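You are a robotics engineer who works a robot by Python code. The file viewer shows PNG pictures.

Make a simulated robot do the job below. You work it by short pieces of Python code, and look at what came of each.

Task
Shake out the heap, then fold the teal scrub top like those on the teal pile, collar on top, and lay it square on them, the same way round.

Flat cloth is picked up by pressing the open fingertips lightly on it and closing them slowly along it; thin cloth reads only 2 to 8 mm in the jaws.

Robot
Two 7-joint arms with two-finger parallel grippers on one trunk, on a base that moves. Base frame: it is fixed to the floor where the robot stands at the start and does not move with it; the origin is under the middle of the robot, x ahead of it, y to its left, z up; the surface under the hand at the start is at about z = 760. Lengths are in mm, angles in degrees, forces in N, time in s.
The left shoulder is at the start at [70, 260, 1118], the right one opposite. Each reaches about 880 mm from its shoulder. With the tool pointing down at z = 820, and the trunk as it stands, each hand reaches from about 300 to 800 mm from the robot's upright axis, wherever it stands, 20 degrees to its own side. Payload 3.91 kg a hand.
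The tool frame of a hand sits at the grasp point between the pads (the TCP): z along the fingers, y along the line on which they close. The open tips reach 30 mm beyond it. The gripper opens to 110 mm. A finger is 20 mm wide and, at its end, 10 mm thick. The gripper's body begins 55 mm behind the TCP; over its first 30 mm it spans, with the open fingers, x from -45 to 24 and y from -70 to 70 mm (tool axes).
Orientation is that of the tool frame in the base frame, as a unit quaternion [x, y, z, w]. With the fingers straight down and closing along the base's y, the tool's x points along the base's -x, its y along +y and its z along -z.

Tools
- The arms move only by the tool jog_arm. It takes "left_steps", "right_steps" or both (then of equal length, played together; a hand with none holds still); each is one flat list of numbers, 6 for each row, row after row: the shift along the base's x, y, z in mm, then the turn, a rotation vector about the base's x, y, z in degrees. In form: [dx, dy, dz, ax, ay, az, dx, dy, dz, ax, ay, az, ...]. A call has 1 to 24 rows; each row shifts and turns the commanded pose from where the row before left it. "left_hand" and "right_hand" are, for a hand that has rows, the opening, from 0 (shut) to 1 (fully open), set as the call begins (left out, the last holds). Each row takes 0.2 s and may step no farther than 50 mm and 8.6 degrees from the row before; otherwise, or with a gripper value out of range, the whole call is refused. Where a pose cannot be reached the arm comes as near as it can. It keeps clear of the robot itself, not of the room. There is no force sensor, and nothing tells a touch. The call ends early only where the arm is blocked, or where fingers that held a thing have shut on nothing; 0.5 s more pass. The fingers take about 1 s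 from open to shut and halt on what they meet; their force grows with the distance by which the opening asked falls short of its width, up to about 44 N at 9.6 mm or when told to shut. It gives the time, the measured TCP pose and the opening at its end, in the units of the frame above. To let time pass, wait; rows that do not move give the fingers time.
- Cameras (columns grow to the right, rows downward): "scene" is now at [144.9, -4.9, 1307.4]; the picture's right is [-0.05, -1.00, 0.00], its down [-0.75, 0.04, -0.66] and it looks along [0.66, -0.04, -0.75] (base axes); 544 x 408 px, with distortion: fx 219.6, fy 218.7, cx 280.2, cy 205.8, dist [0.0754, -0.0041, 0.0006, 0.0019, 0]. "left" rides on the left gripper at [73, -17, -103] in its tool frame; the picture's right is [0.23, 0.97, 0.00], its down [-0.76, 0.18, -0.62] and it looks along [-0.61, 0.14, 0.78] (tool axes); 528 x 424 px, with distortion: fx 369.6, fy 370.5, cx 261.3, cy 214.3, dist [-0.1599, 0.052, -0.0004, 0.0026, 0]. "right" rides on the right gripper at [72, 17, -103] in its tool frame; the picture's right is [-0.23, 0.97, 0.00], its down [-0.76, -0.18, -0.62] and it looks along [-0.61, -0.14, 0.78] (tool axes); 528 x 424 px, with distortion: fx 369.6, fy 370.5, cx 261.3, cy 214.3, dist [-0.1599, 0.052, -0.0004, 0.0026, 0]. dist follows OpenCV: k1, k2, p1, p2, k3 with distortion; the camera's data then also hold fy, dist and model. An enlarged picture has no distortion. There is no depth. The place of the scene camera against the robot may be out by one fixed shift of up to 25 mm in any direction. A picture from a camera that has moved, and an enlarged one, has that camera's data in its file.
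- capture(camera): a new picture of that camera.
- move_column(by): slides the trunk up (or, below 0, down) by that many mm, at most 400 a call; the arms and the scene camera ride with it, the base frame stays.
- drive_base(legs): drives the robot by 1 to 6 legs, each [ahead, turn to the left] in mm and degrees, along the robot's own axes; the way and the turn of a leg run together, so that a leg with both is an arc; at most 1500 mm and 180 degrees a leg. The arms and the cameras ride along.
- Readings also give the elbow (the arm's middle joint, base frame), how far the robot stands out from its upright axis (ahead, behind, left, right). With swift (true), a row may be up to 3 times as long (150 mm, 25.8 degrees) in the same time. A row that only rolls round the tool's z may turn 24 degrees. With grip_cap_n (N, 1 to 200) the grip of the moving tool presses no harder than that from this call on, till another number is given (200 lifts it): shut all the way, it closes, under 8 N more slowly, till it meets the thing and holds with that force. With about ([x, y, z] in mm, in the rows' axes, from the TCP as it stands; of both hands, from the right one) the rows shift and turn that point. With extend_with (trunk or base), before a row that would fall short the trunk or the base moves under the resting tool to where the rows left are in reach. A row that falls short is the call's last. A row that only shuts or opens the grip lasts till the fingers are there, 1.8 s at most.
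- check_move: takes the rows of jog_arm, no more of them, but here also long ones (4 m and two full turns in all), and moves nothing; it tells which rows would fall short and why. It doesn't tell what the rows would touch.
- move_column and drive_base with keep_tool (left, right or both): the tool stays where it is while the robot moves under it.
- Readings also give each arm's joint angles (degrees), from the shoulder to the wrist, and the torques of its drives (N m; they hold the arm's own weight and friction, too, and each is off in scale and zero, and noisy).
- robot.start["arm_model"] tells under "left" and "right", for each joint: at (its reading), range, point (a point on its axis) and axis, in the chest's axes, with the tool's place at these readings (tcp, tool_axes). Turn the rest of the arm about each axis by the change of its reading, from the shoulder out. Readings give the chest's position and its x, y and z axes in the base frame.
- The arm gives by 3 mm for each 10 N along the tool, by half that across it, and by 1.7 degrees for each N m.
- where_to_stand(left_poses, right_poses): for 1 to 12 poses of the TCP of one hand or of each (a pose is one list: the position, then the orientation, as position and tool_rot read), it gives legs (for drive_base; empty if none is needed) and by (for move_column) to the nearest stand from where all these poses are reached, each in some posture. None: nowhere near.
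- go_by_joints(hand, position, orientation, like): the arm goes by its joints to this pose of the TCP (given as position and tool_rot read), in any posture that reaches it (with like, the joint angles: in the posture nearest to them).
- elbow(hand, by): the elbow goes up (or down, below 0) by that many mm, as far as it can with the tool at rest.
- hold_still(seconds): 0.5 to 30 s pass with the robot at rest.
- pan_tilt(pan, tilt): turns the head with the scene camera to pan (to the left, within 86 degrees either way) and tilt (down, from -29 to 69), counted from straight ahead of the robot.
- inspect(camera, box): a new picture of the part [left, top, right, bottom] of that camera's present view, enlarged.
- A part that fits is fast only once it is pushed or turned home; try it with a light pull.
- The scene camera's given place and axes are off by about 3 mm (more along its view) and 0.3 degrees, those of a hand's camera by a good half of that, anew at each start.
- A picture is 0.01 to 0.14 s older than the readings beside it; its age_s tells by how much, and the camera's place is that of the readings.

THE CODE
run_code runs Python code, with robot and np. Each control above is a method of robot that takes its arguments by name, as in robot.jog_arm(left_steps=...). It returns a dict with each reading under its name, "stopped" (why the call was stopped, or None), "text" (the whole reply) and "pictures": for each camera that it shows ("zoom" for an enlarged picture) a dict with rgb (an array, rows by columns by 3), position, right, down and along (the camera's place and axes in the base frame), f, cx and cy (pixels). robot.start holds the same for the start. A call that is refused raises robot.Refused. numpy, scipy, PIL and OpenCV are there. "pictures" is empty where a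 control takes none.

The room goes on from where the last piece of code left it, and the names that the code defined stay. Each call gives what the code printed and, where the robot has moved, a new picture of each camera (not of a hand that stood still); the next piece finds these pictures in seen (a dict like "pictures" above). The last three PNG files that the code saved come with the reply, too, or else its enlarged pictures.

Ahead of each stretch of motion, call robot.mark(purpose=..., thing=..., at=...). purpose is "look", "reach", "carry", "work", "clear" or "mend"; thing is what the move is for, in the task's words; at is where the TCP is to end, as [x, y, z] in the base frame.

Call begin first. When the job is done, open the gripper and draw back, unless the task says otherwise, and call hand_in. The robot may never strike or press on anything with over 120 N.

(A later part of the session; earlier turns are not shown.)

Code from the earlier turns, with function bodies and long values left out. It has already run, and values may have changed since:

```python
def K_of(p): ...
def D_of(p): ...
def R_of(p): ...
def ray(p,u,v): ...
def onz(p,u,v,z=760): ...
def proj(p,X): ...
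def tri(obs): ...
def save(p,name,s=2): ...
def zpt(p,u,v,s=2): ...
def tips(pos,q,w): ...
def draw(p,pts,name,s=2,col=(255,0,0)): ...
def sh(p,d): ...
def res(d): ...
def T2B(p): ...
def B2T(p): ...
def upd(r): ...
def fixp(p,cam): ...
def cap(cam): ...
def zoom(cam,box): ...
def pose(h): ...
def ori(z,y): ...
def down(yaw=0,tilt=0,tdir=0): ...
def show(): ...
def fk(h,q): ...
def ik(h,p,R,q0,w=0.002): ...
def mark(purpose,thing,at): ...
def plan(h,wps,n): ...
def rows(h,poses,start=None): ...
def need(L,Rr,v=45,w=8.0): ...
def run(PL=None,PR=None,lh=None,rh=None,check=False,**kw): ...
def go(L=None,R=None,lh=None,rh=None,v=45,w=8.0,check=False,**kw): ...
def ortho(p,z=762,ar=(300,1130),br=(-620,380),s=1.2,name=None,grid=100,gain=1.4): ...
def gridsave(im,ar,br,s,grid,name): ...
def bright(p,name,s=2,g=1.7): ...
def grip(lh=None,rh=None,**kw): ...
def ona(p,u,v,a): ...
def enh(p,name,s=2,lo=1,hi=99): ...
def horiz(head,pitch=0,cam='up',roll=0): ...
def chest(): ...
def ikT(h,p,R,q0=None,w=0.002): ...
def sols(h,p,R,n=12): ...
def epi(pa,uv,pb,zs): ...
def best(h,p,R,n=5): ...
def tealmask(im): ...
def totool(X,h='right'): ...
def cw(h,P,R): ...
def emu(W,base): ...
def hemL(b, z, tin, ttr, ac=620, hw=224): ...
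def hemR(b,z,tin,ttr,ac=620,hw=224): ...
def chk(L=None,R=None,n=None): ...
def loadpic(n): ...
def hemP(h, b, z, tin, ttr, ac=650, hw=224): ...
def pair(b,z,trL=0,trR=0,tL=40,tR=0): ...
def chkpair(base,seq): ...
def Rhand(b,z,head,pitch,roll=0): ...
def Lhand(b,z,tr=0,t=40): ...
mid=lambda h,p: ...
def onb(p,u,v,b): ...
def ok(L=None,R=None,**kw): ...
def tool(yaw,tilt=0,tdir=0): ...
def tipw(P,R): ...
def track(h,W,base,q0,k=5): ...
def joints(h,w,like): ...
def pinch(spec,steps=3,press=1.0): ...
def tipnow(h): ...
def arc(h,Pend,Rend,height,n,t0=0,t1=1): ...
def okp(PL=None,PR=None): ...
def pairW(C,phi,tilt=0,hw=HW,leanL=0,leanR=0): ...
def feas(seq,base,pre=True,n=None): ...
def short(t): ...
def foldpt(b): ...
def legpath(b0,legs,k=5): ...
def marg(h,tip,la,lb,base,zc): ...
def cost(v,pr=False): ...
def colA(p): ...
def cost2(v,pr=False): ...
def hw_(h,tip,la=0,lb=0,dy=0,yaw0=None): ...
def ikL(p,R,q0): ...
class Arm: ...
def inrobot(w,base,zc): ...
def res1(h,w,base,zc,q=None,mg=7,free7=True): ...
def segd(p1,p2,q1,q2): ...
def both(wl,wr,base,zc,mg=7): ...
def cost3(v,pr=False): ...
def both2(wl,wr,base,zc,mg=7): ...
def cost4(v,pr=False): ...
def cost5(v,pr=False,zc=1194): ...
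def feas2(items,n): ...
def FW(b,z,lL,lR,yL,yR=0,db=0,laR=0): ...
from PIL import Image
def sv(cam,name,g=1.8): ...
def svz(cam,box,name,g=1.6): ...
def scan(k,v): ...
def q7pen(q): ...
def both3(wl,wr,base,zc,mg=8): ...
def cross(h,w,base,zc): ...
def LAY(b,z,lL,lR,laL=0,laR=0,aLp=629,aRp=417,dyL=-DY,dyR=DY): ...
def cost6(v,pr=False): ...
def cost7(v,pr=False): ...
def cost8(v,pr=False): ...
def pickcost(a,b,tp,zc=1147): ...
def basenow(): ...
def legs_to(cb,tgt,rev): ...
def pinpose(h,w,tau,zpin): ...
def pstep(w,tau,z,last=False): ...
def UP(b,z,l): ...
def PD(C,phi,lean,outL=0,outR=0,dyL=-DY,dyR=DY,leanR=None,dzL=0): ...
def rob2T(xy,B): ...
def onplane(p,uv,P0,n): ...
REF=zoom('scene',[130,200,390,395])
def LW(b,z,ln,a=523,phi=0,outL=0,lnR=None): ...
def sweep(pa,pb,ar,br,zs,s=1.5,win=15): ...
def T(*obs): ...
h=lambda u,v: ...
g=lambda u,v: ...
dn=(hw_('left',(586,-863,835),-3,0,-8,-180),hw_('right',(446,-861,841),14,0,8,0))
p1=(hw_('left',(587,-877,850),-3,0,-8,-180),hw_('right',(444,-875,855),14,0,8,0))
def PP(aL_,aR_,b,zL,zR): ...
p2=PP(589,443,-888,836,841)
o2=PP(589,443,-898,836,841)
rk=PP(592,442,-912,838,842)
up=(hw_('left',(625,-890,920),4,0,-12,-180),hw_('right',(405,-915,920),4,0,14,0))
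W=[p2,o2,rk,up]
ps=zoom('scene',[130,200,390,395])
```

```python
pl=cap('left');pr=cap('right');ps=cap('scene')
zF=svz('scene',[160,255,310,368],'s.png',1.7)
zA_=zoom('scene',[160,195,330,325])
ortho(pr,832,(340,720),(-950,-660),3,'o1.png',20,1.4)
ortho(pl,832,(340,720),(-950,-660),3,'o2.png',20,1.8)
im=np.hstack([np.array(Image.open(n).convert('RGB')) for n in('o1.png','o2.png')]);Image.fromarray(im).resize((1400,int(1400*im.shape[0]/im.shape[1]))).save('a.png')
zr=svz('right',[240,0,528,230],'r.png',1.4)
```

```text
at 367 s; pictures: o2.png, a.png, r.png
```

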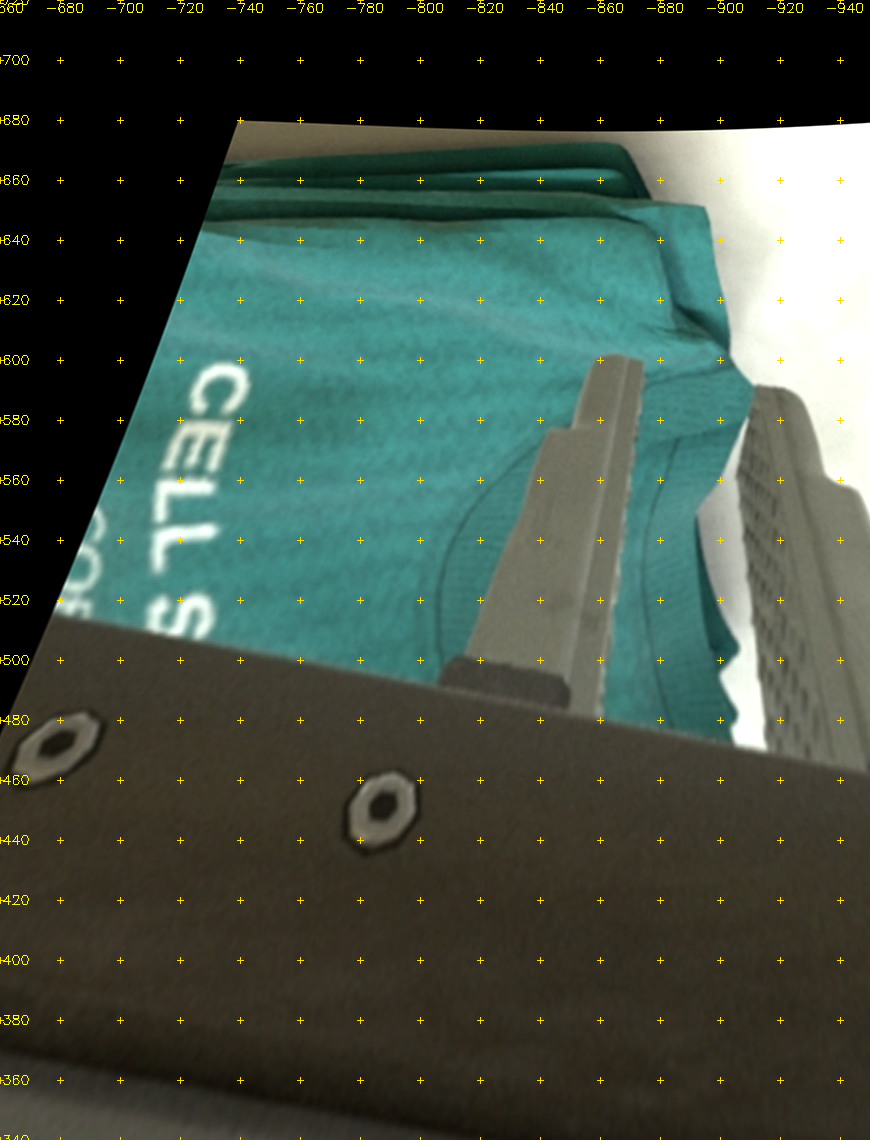

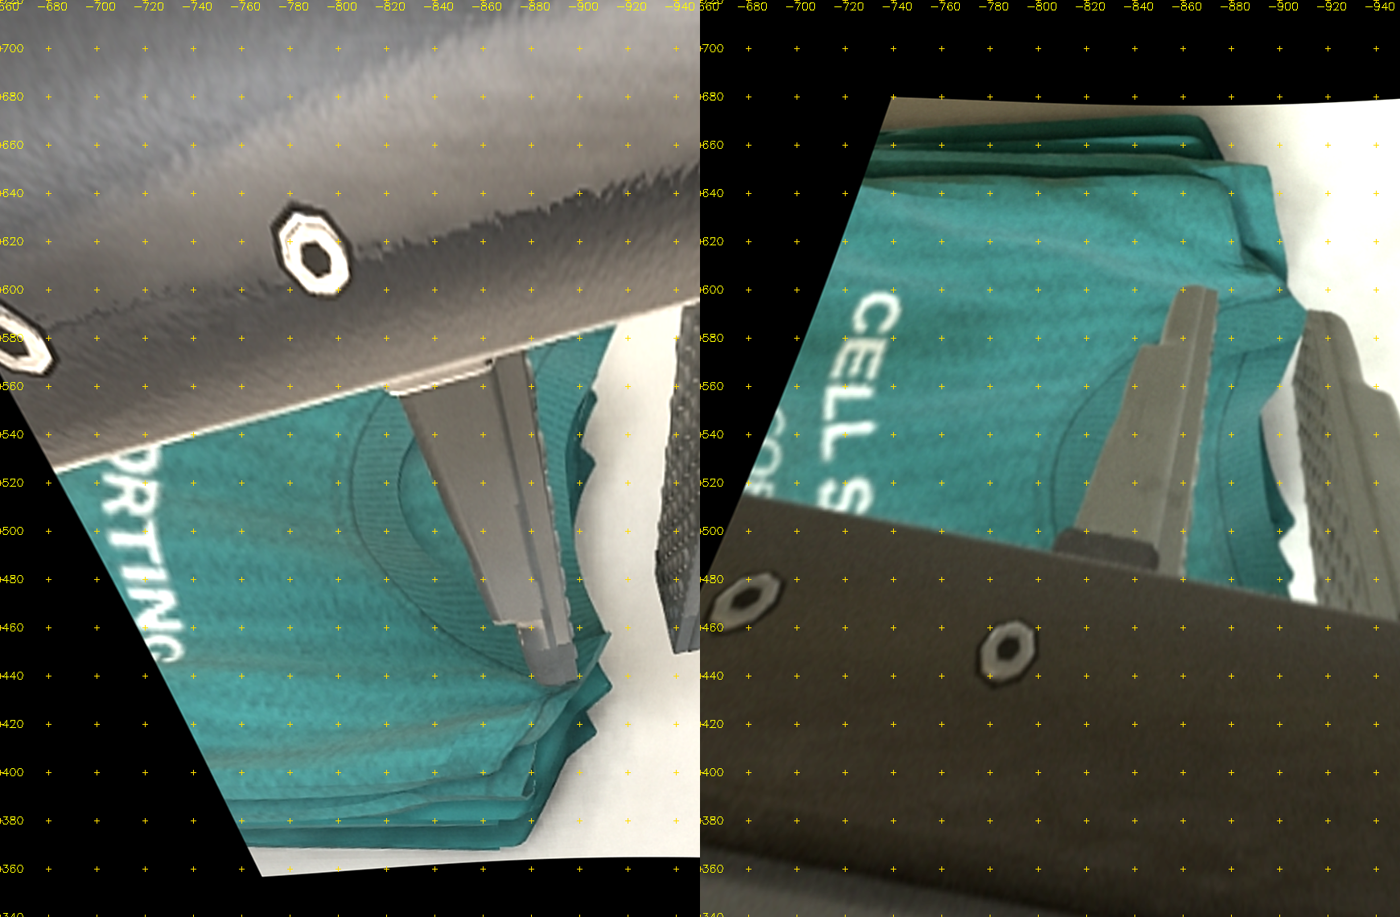

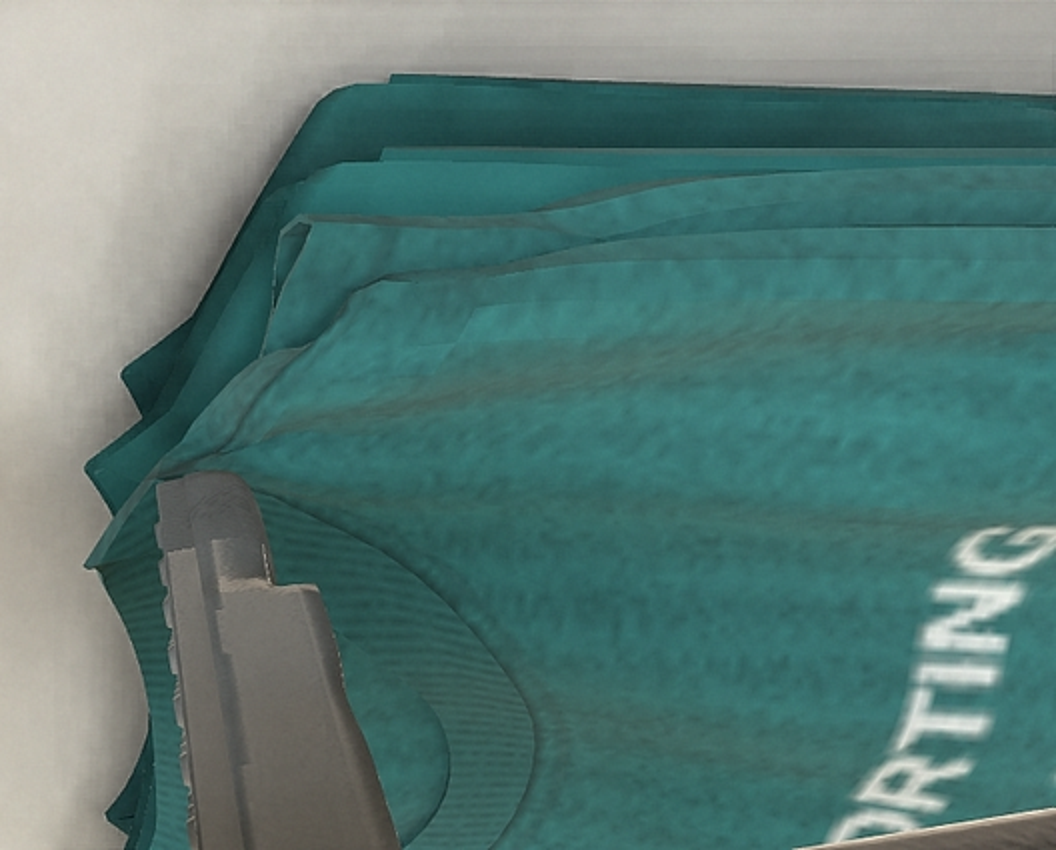

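```python
B=basenow()
def RW(xy,z,yaw): return (np.r_[rob2T(xy,B),z],tool(B[2]+yaw))
WL=[RW((450,260),1040,-110)];WR=[RW((420,-230),1040,90)]
if ok(WL,WR,v=35):
    mark('clear','folded teal scrub top',WL[0][0])
    go(WL,WR,lh=1.0,rh=1.0,v=32)
show()
zF=svz('scene',[140,195,350,380],'s.png',1.6)
ortho(zF,828,(340,720),(-950,-500),2.4,'o1.png',20,1.5)
```

```text
left [ 686.6 -660.1 1040.2] z [0.01, -0.0, -1.0] y [0.32, -0.95, 0.0] w 110.0 q [117.1, 37.4, -116.7, 122.7, -70.8, 12.5, 62.2] elb [ 789.1 -456.2 1374. ]
right [ 285.4 -942.4 1040. ] z [-0.0, -0.01, -1.0] y [-0.63, 0.78, -0.01] w 109.8 q [117.6, 33.8, -115.3, 130.1, -68.7, 11.3, 93.6] elb [   83.4 -1039.7  1384. ]
t 370.3 base [ 201.5 -472.5] -51.2 chest [ 199.6 -472.2 1242.3] trunk [-753.0, 187.0] head [0.0, 52.0] stopped None
at 370 s; pictures: scene, right, left, s.png, o1.png
```

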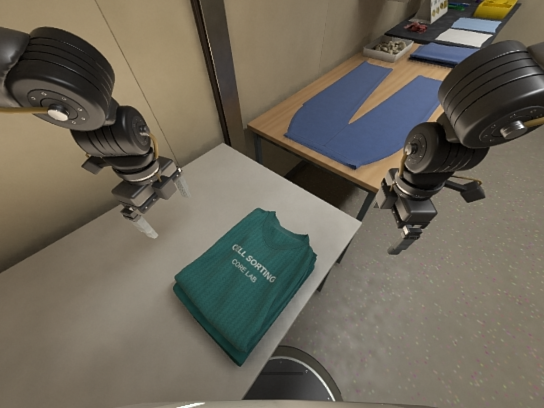

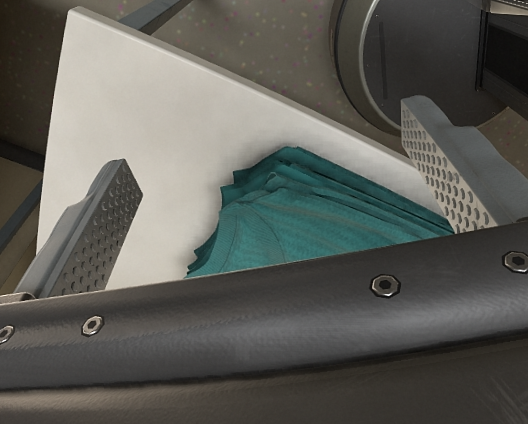

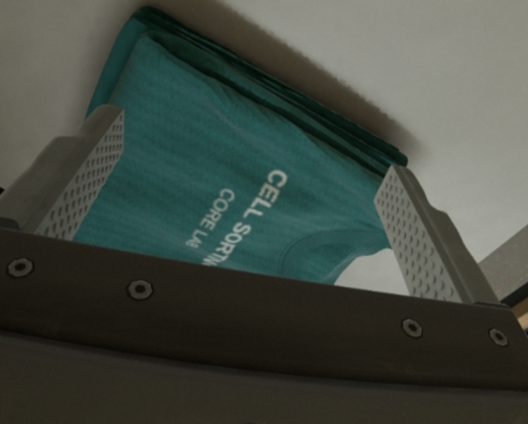

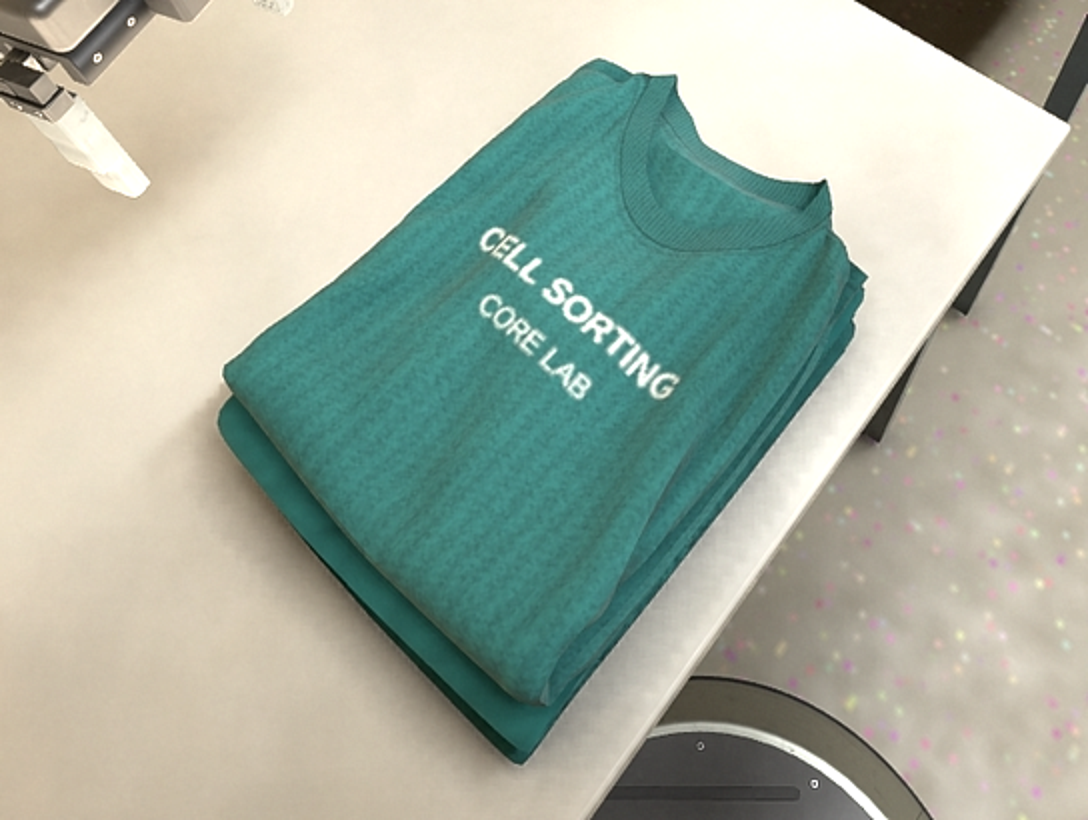

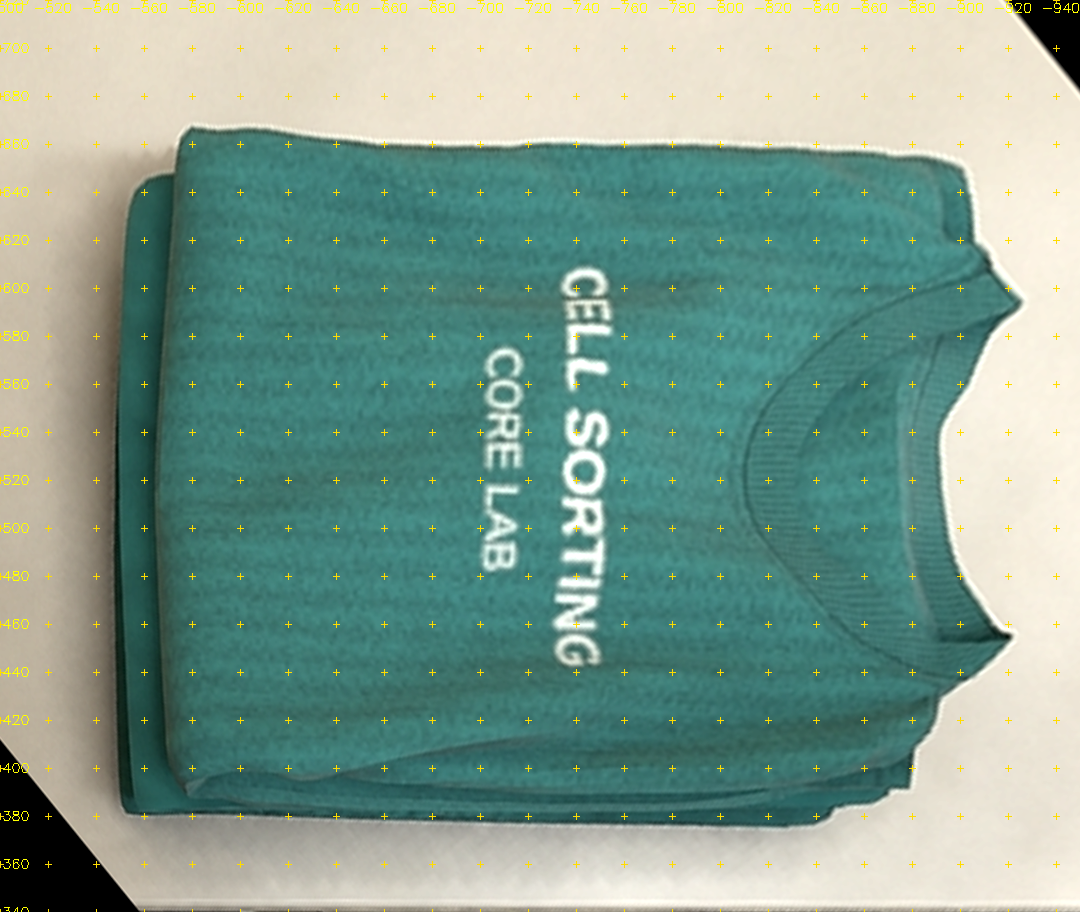

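```python
zr=svz('right',[180,110,470,300],'r.png',1.5);zl=svz('left',[80,0,430,290],'l.png',2.2)
a=ortho(REF,790,(350,430),(-900,-520),3,None,gain=1.6);b=ortho(zF,790,(350,430),(-900,-520),3,None,gain=1.6)
Image.fromarray(np.vstack([a,b])).save('a.png')
```

```text
at 370 s; pictures: r.png, l.png, a.png
```

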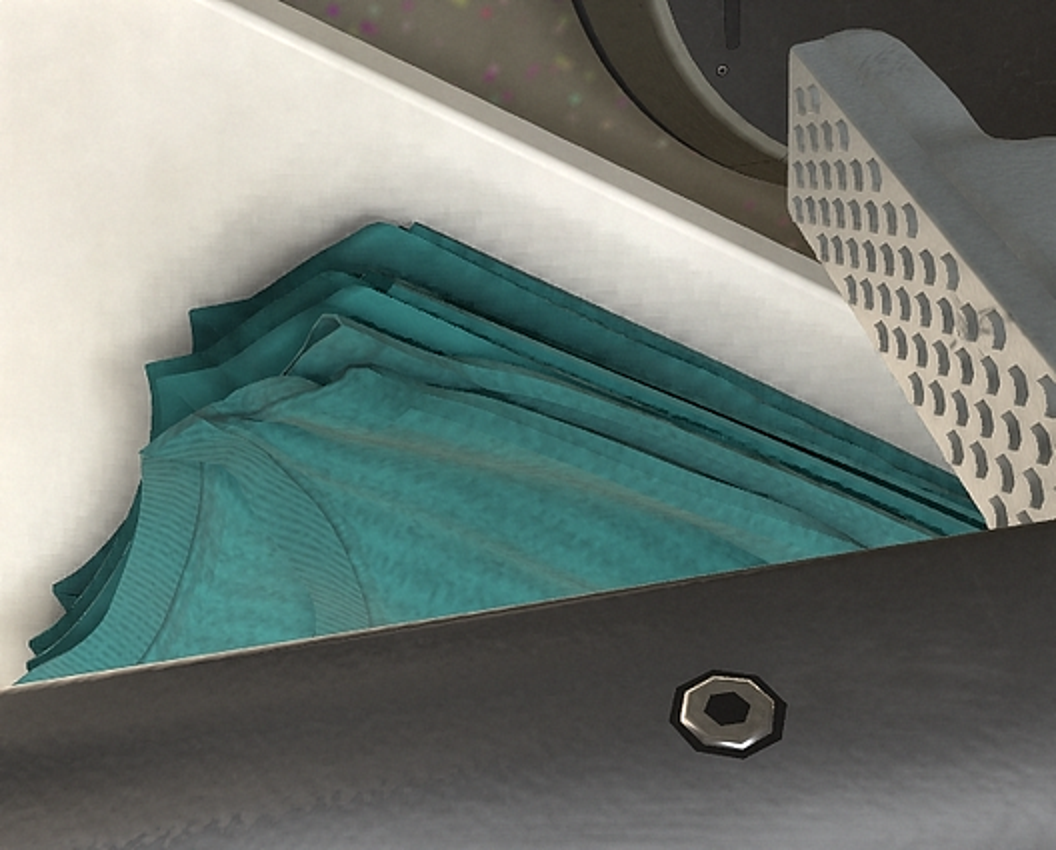

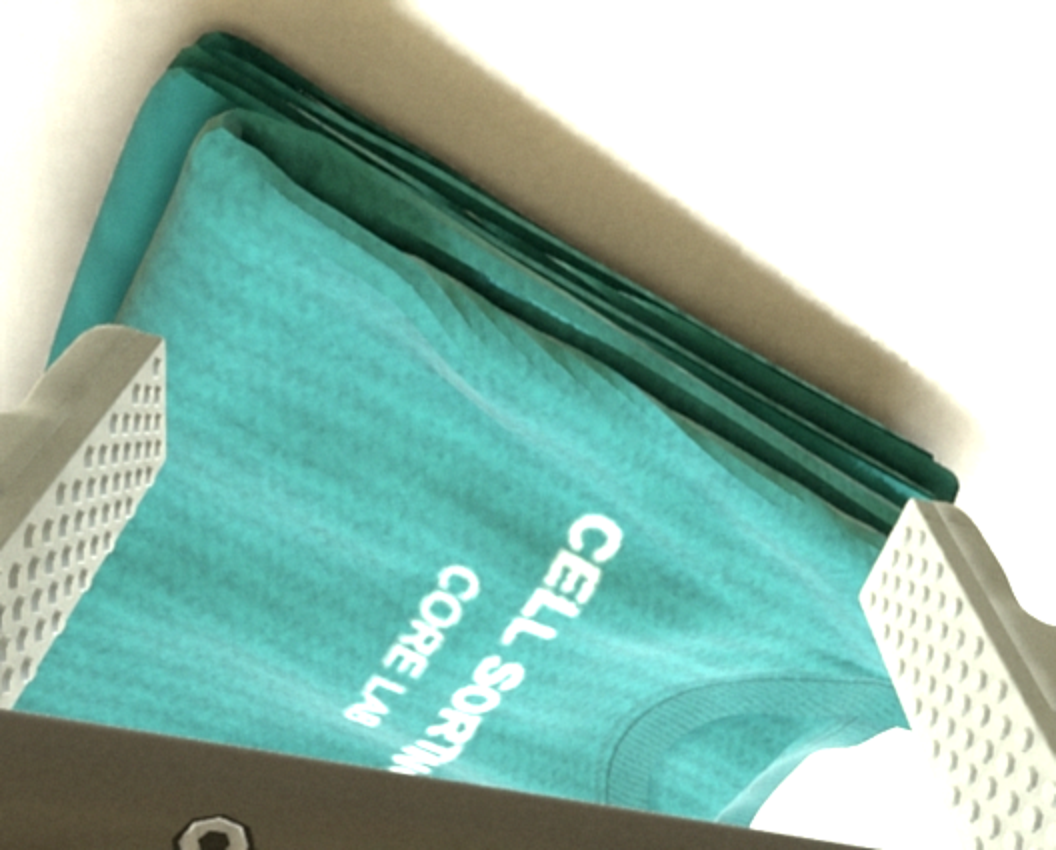

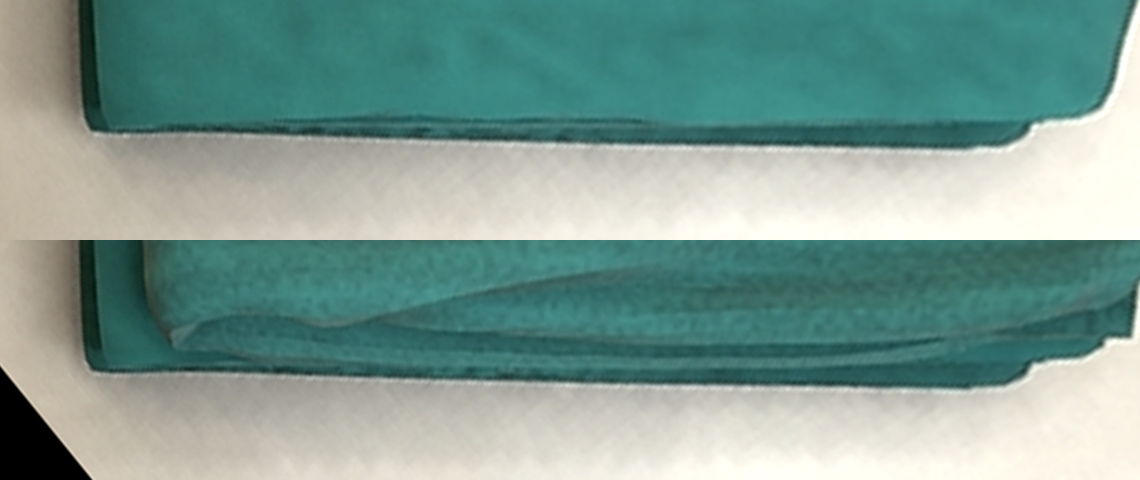

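Request:
hand_in()

```text
Handed in.
```

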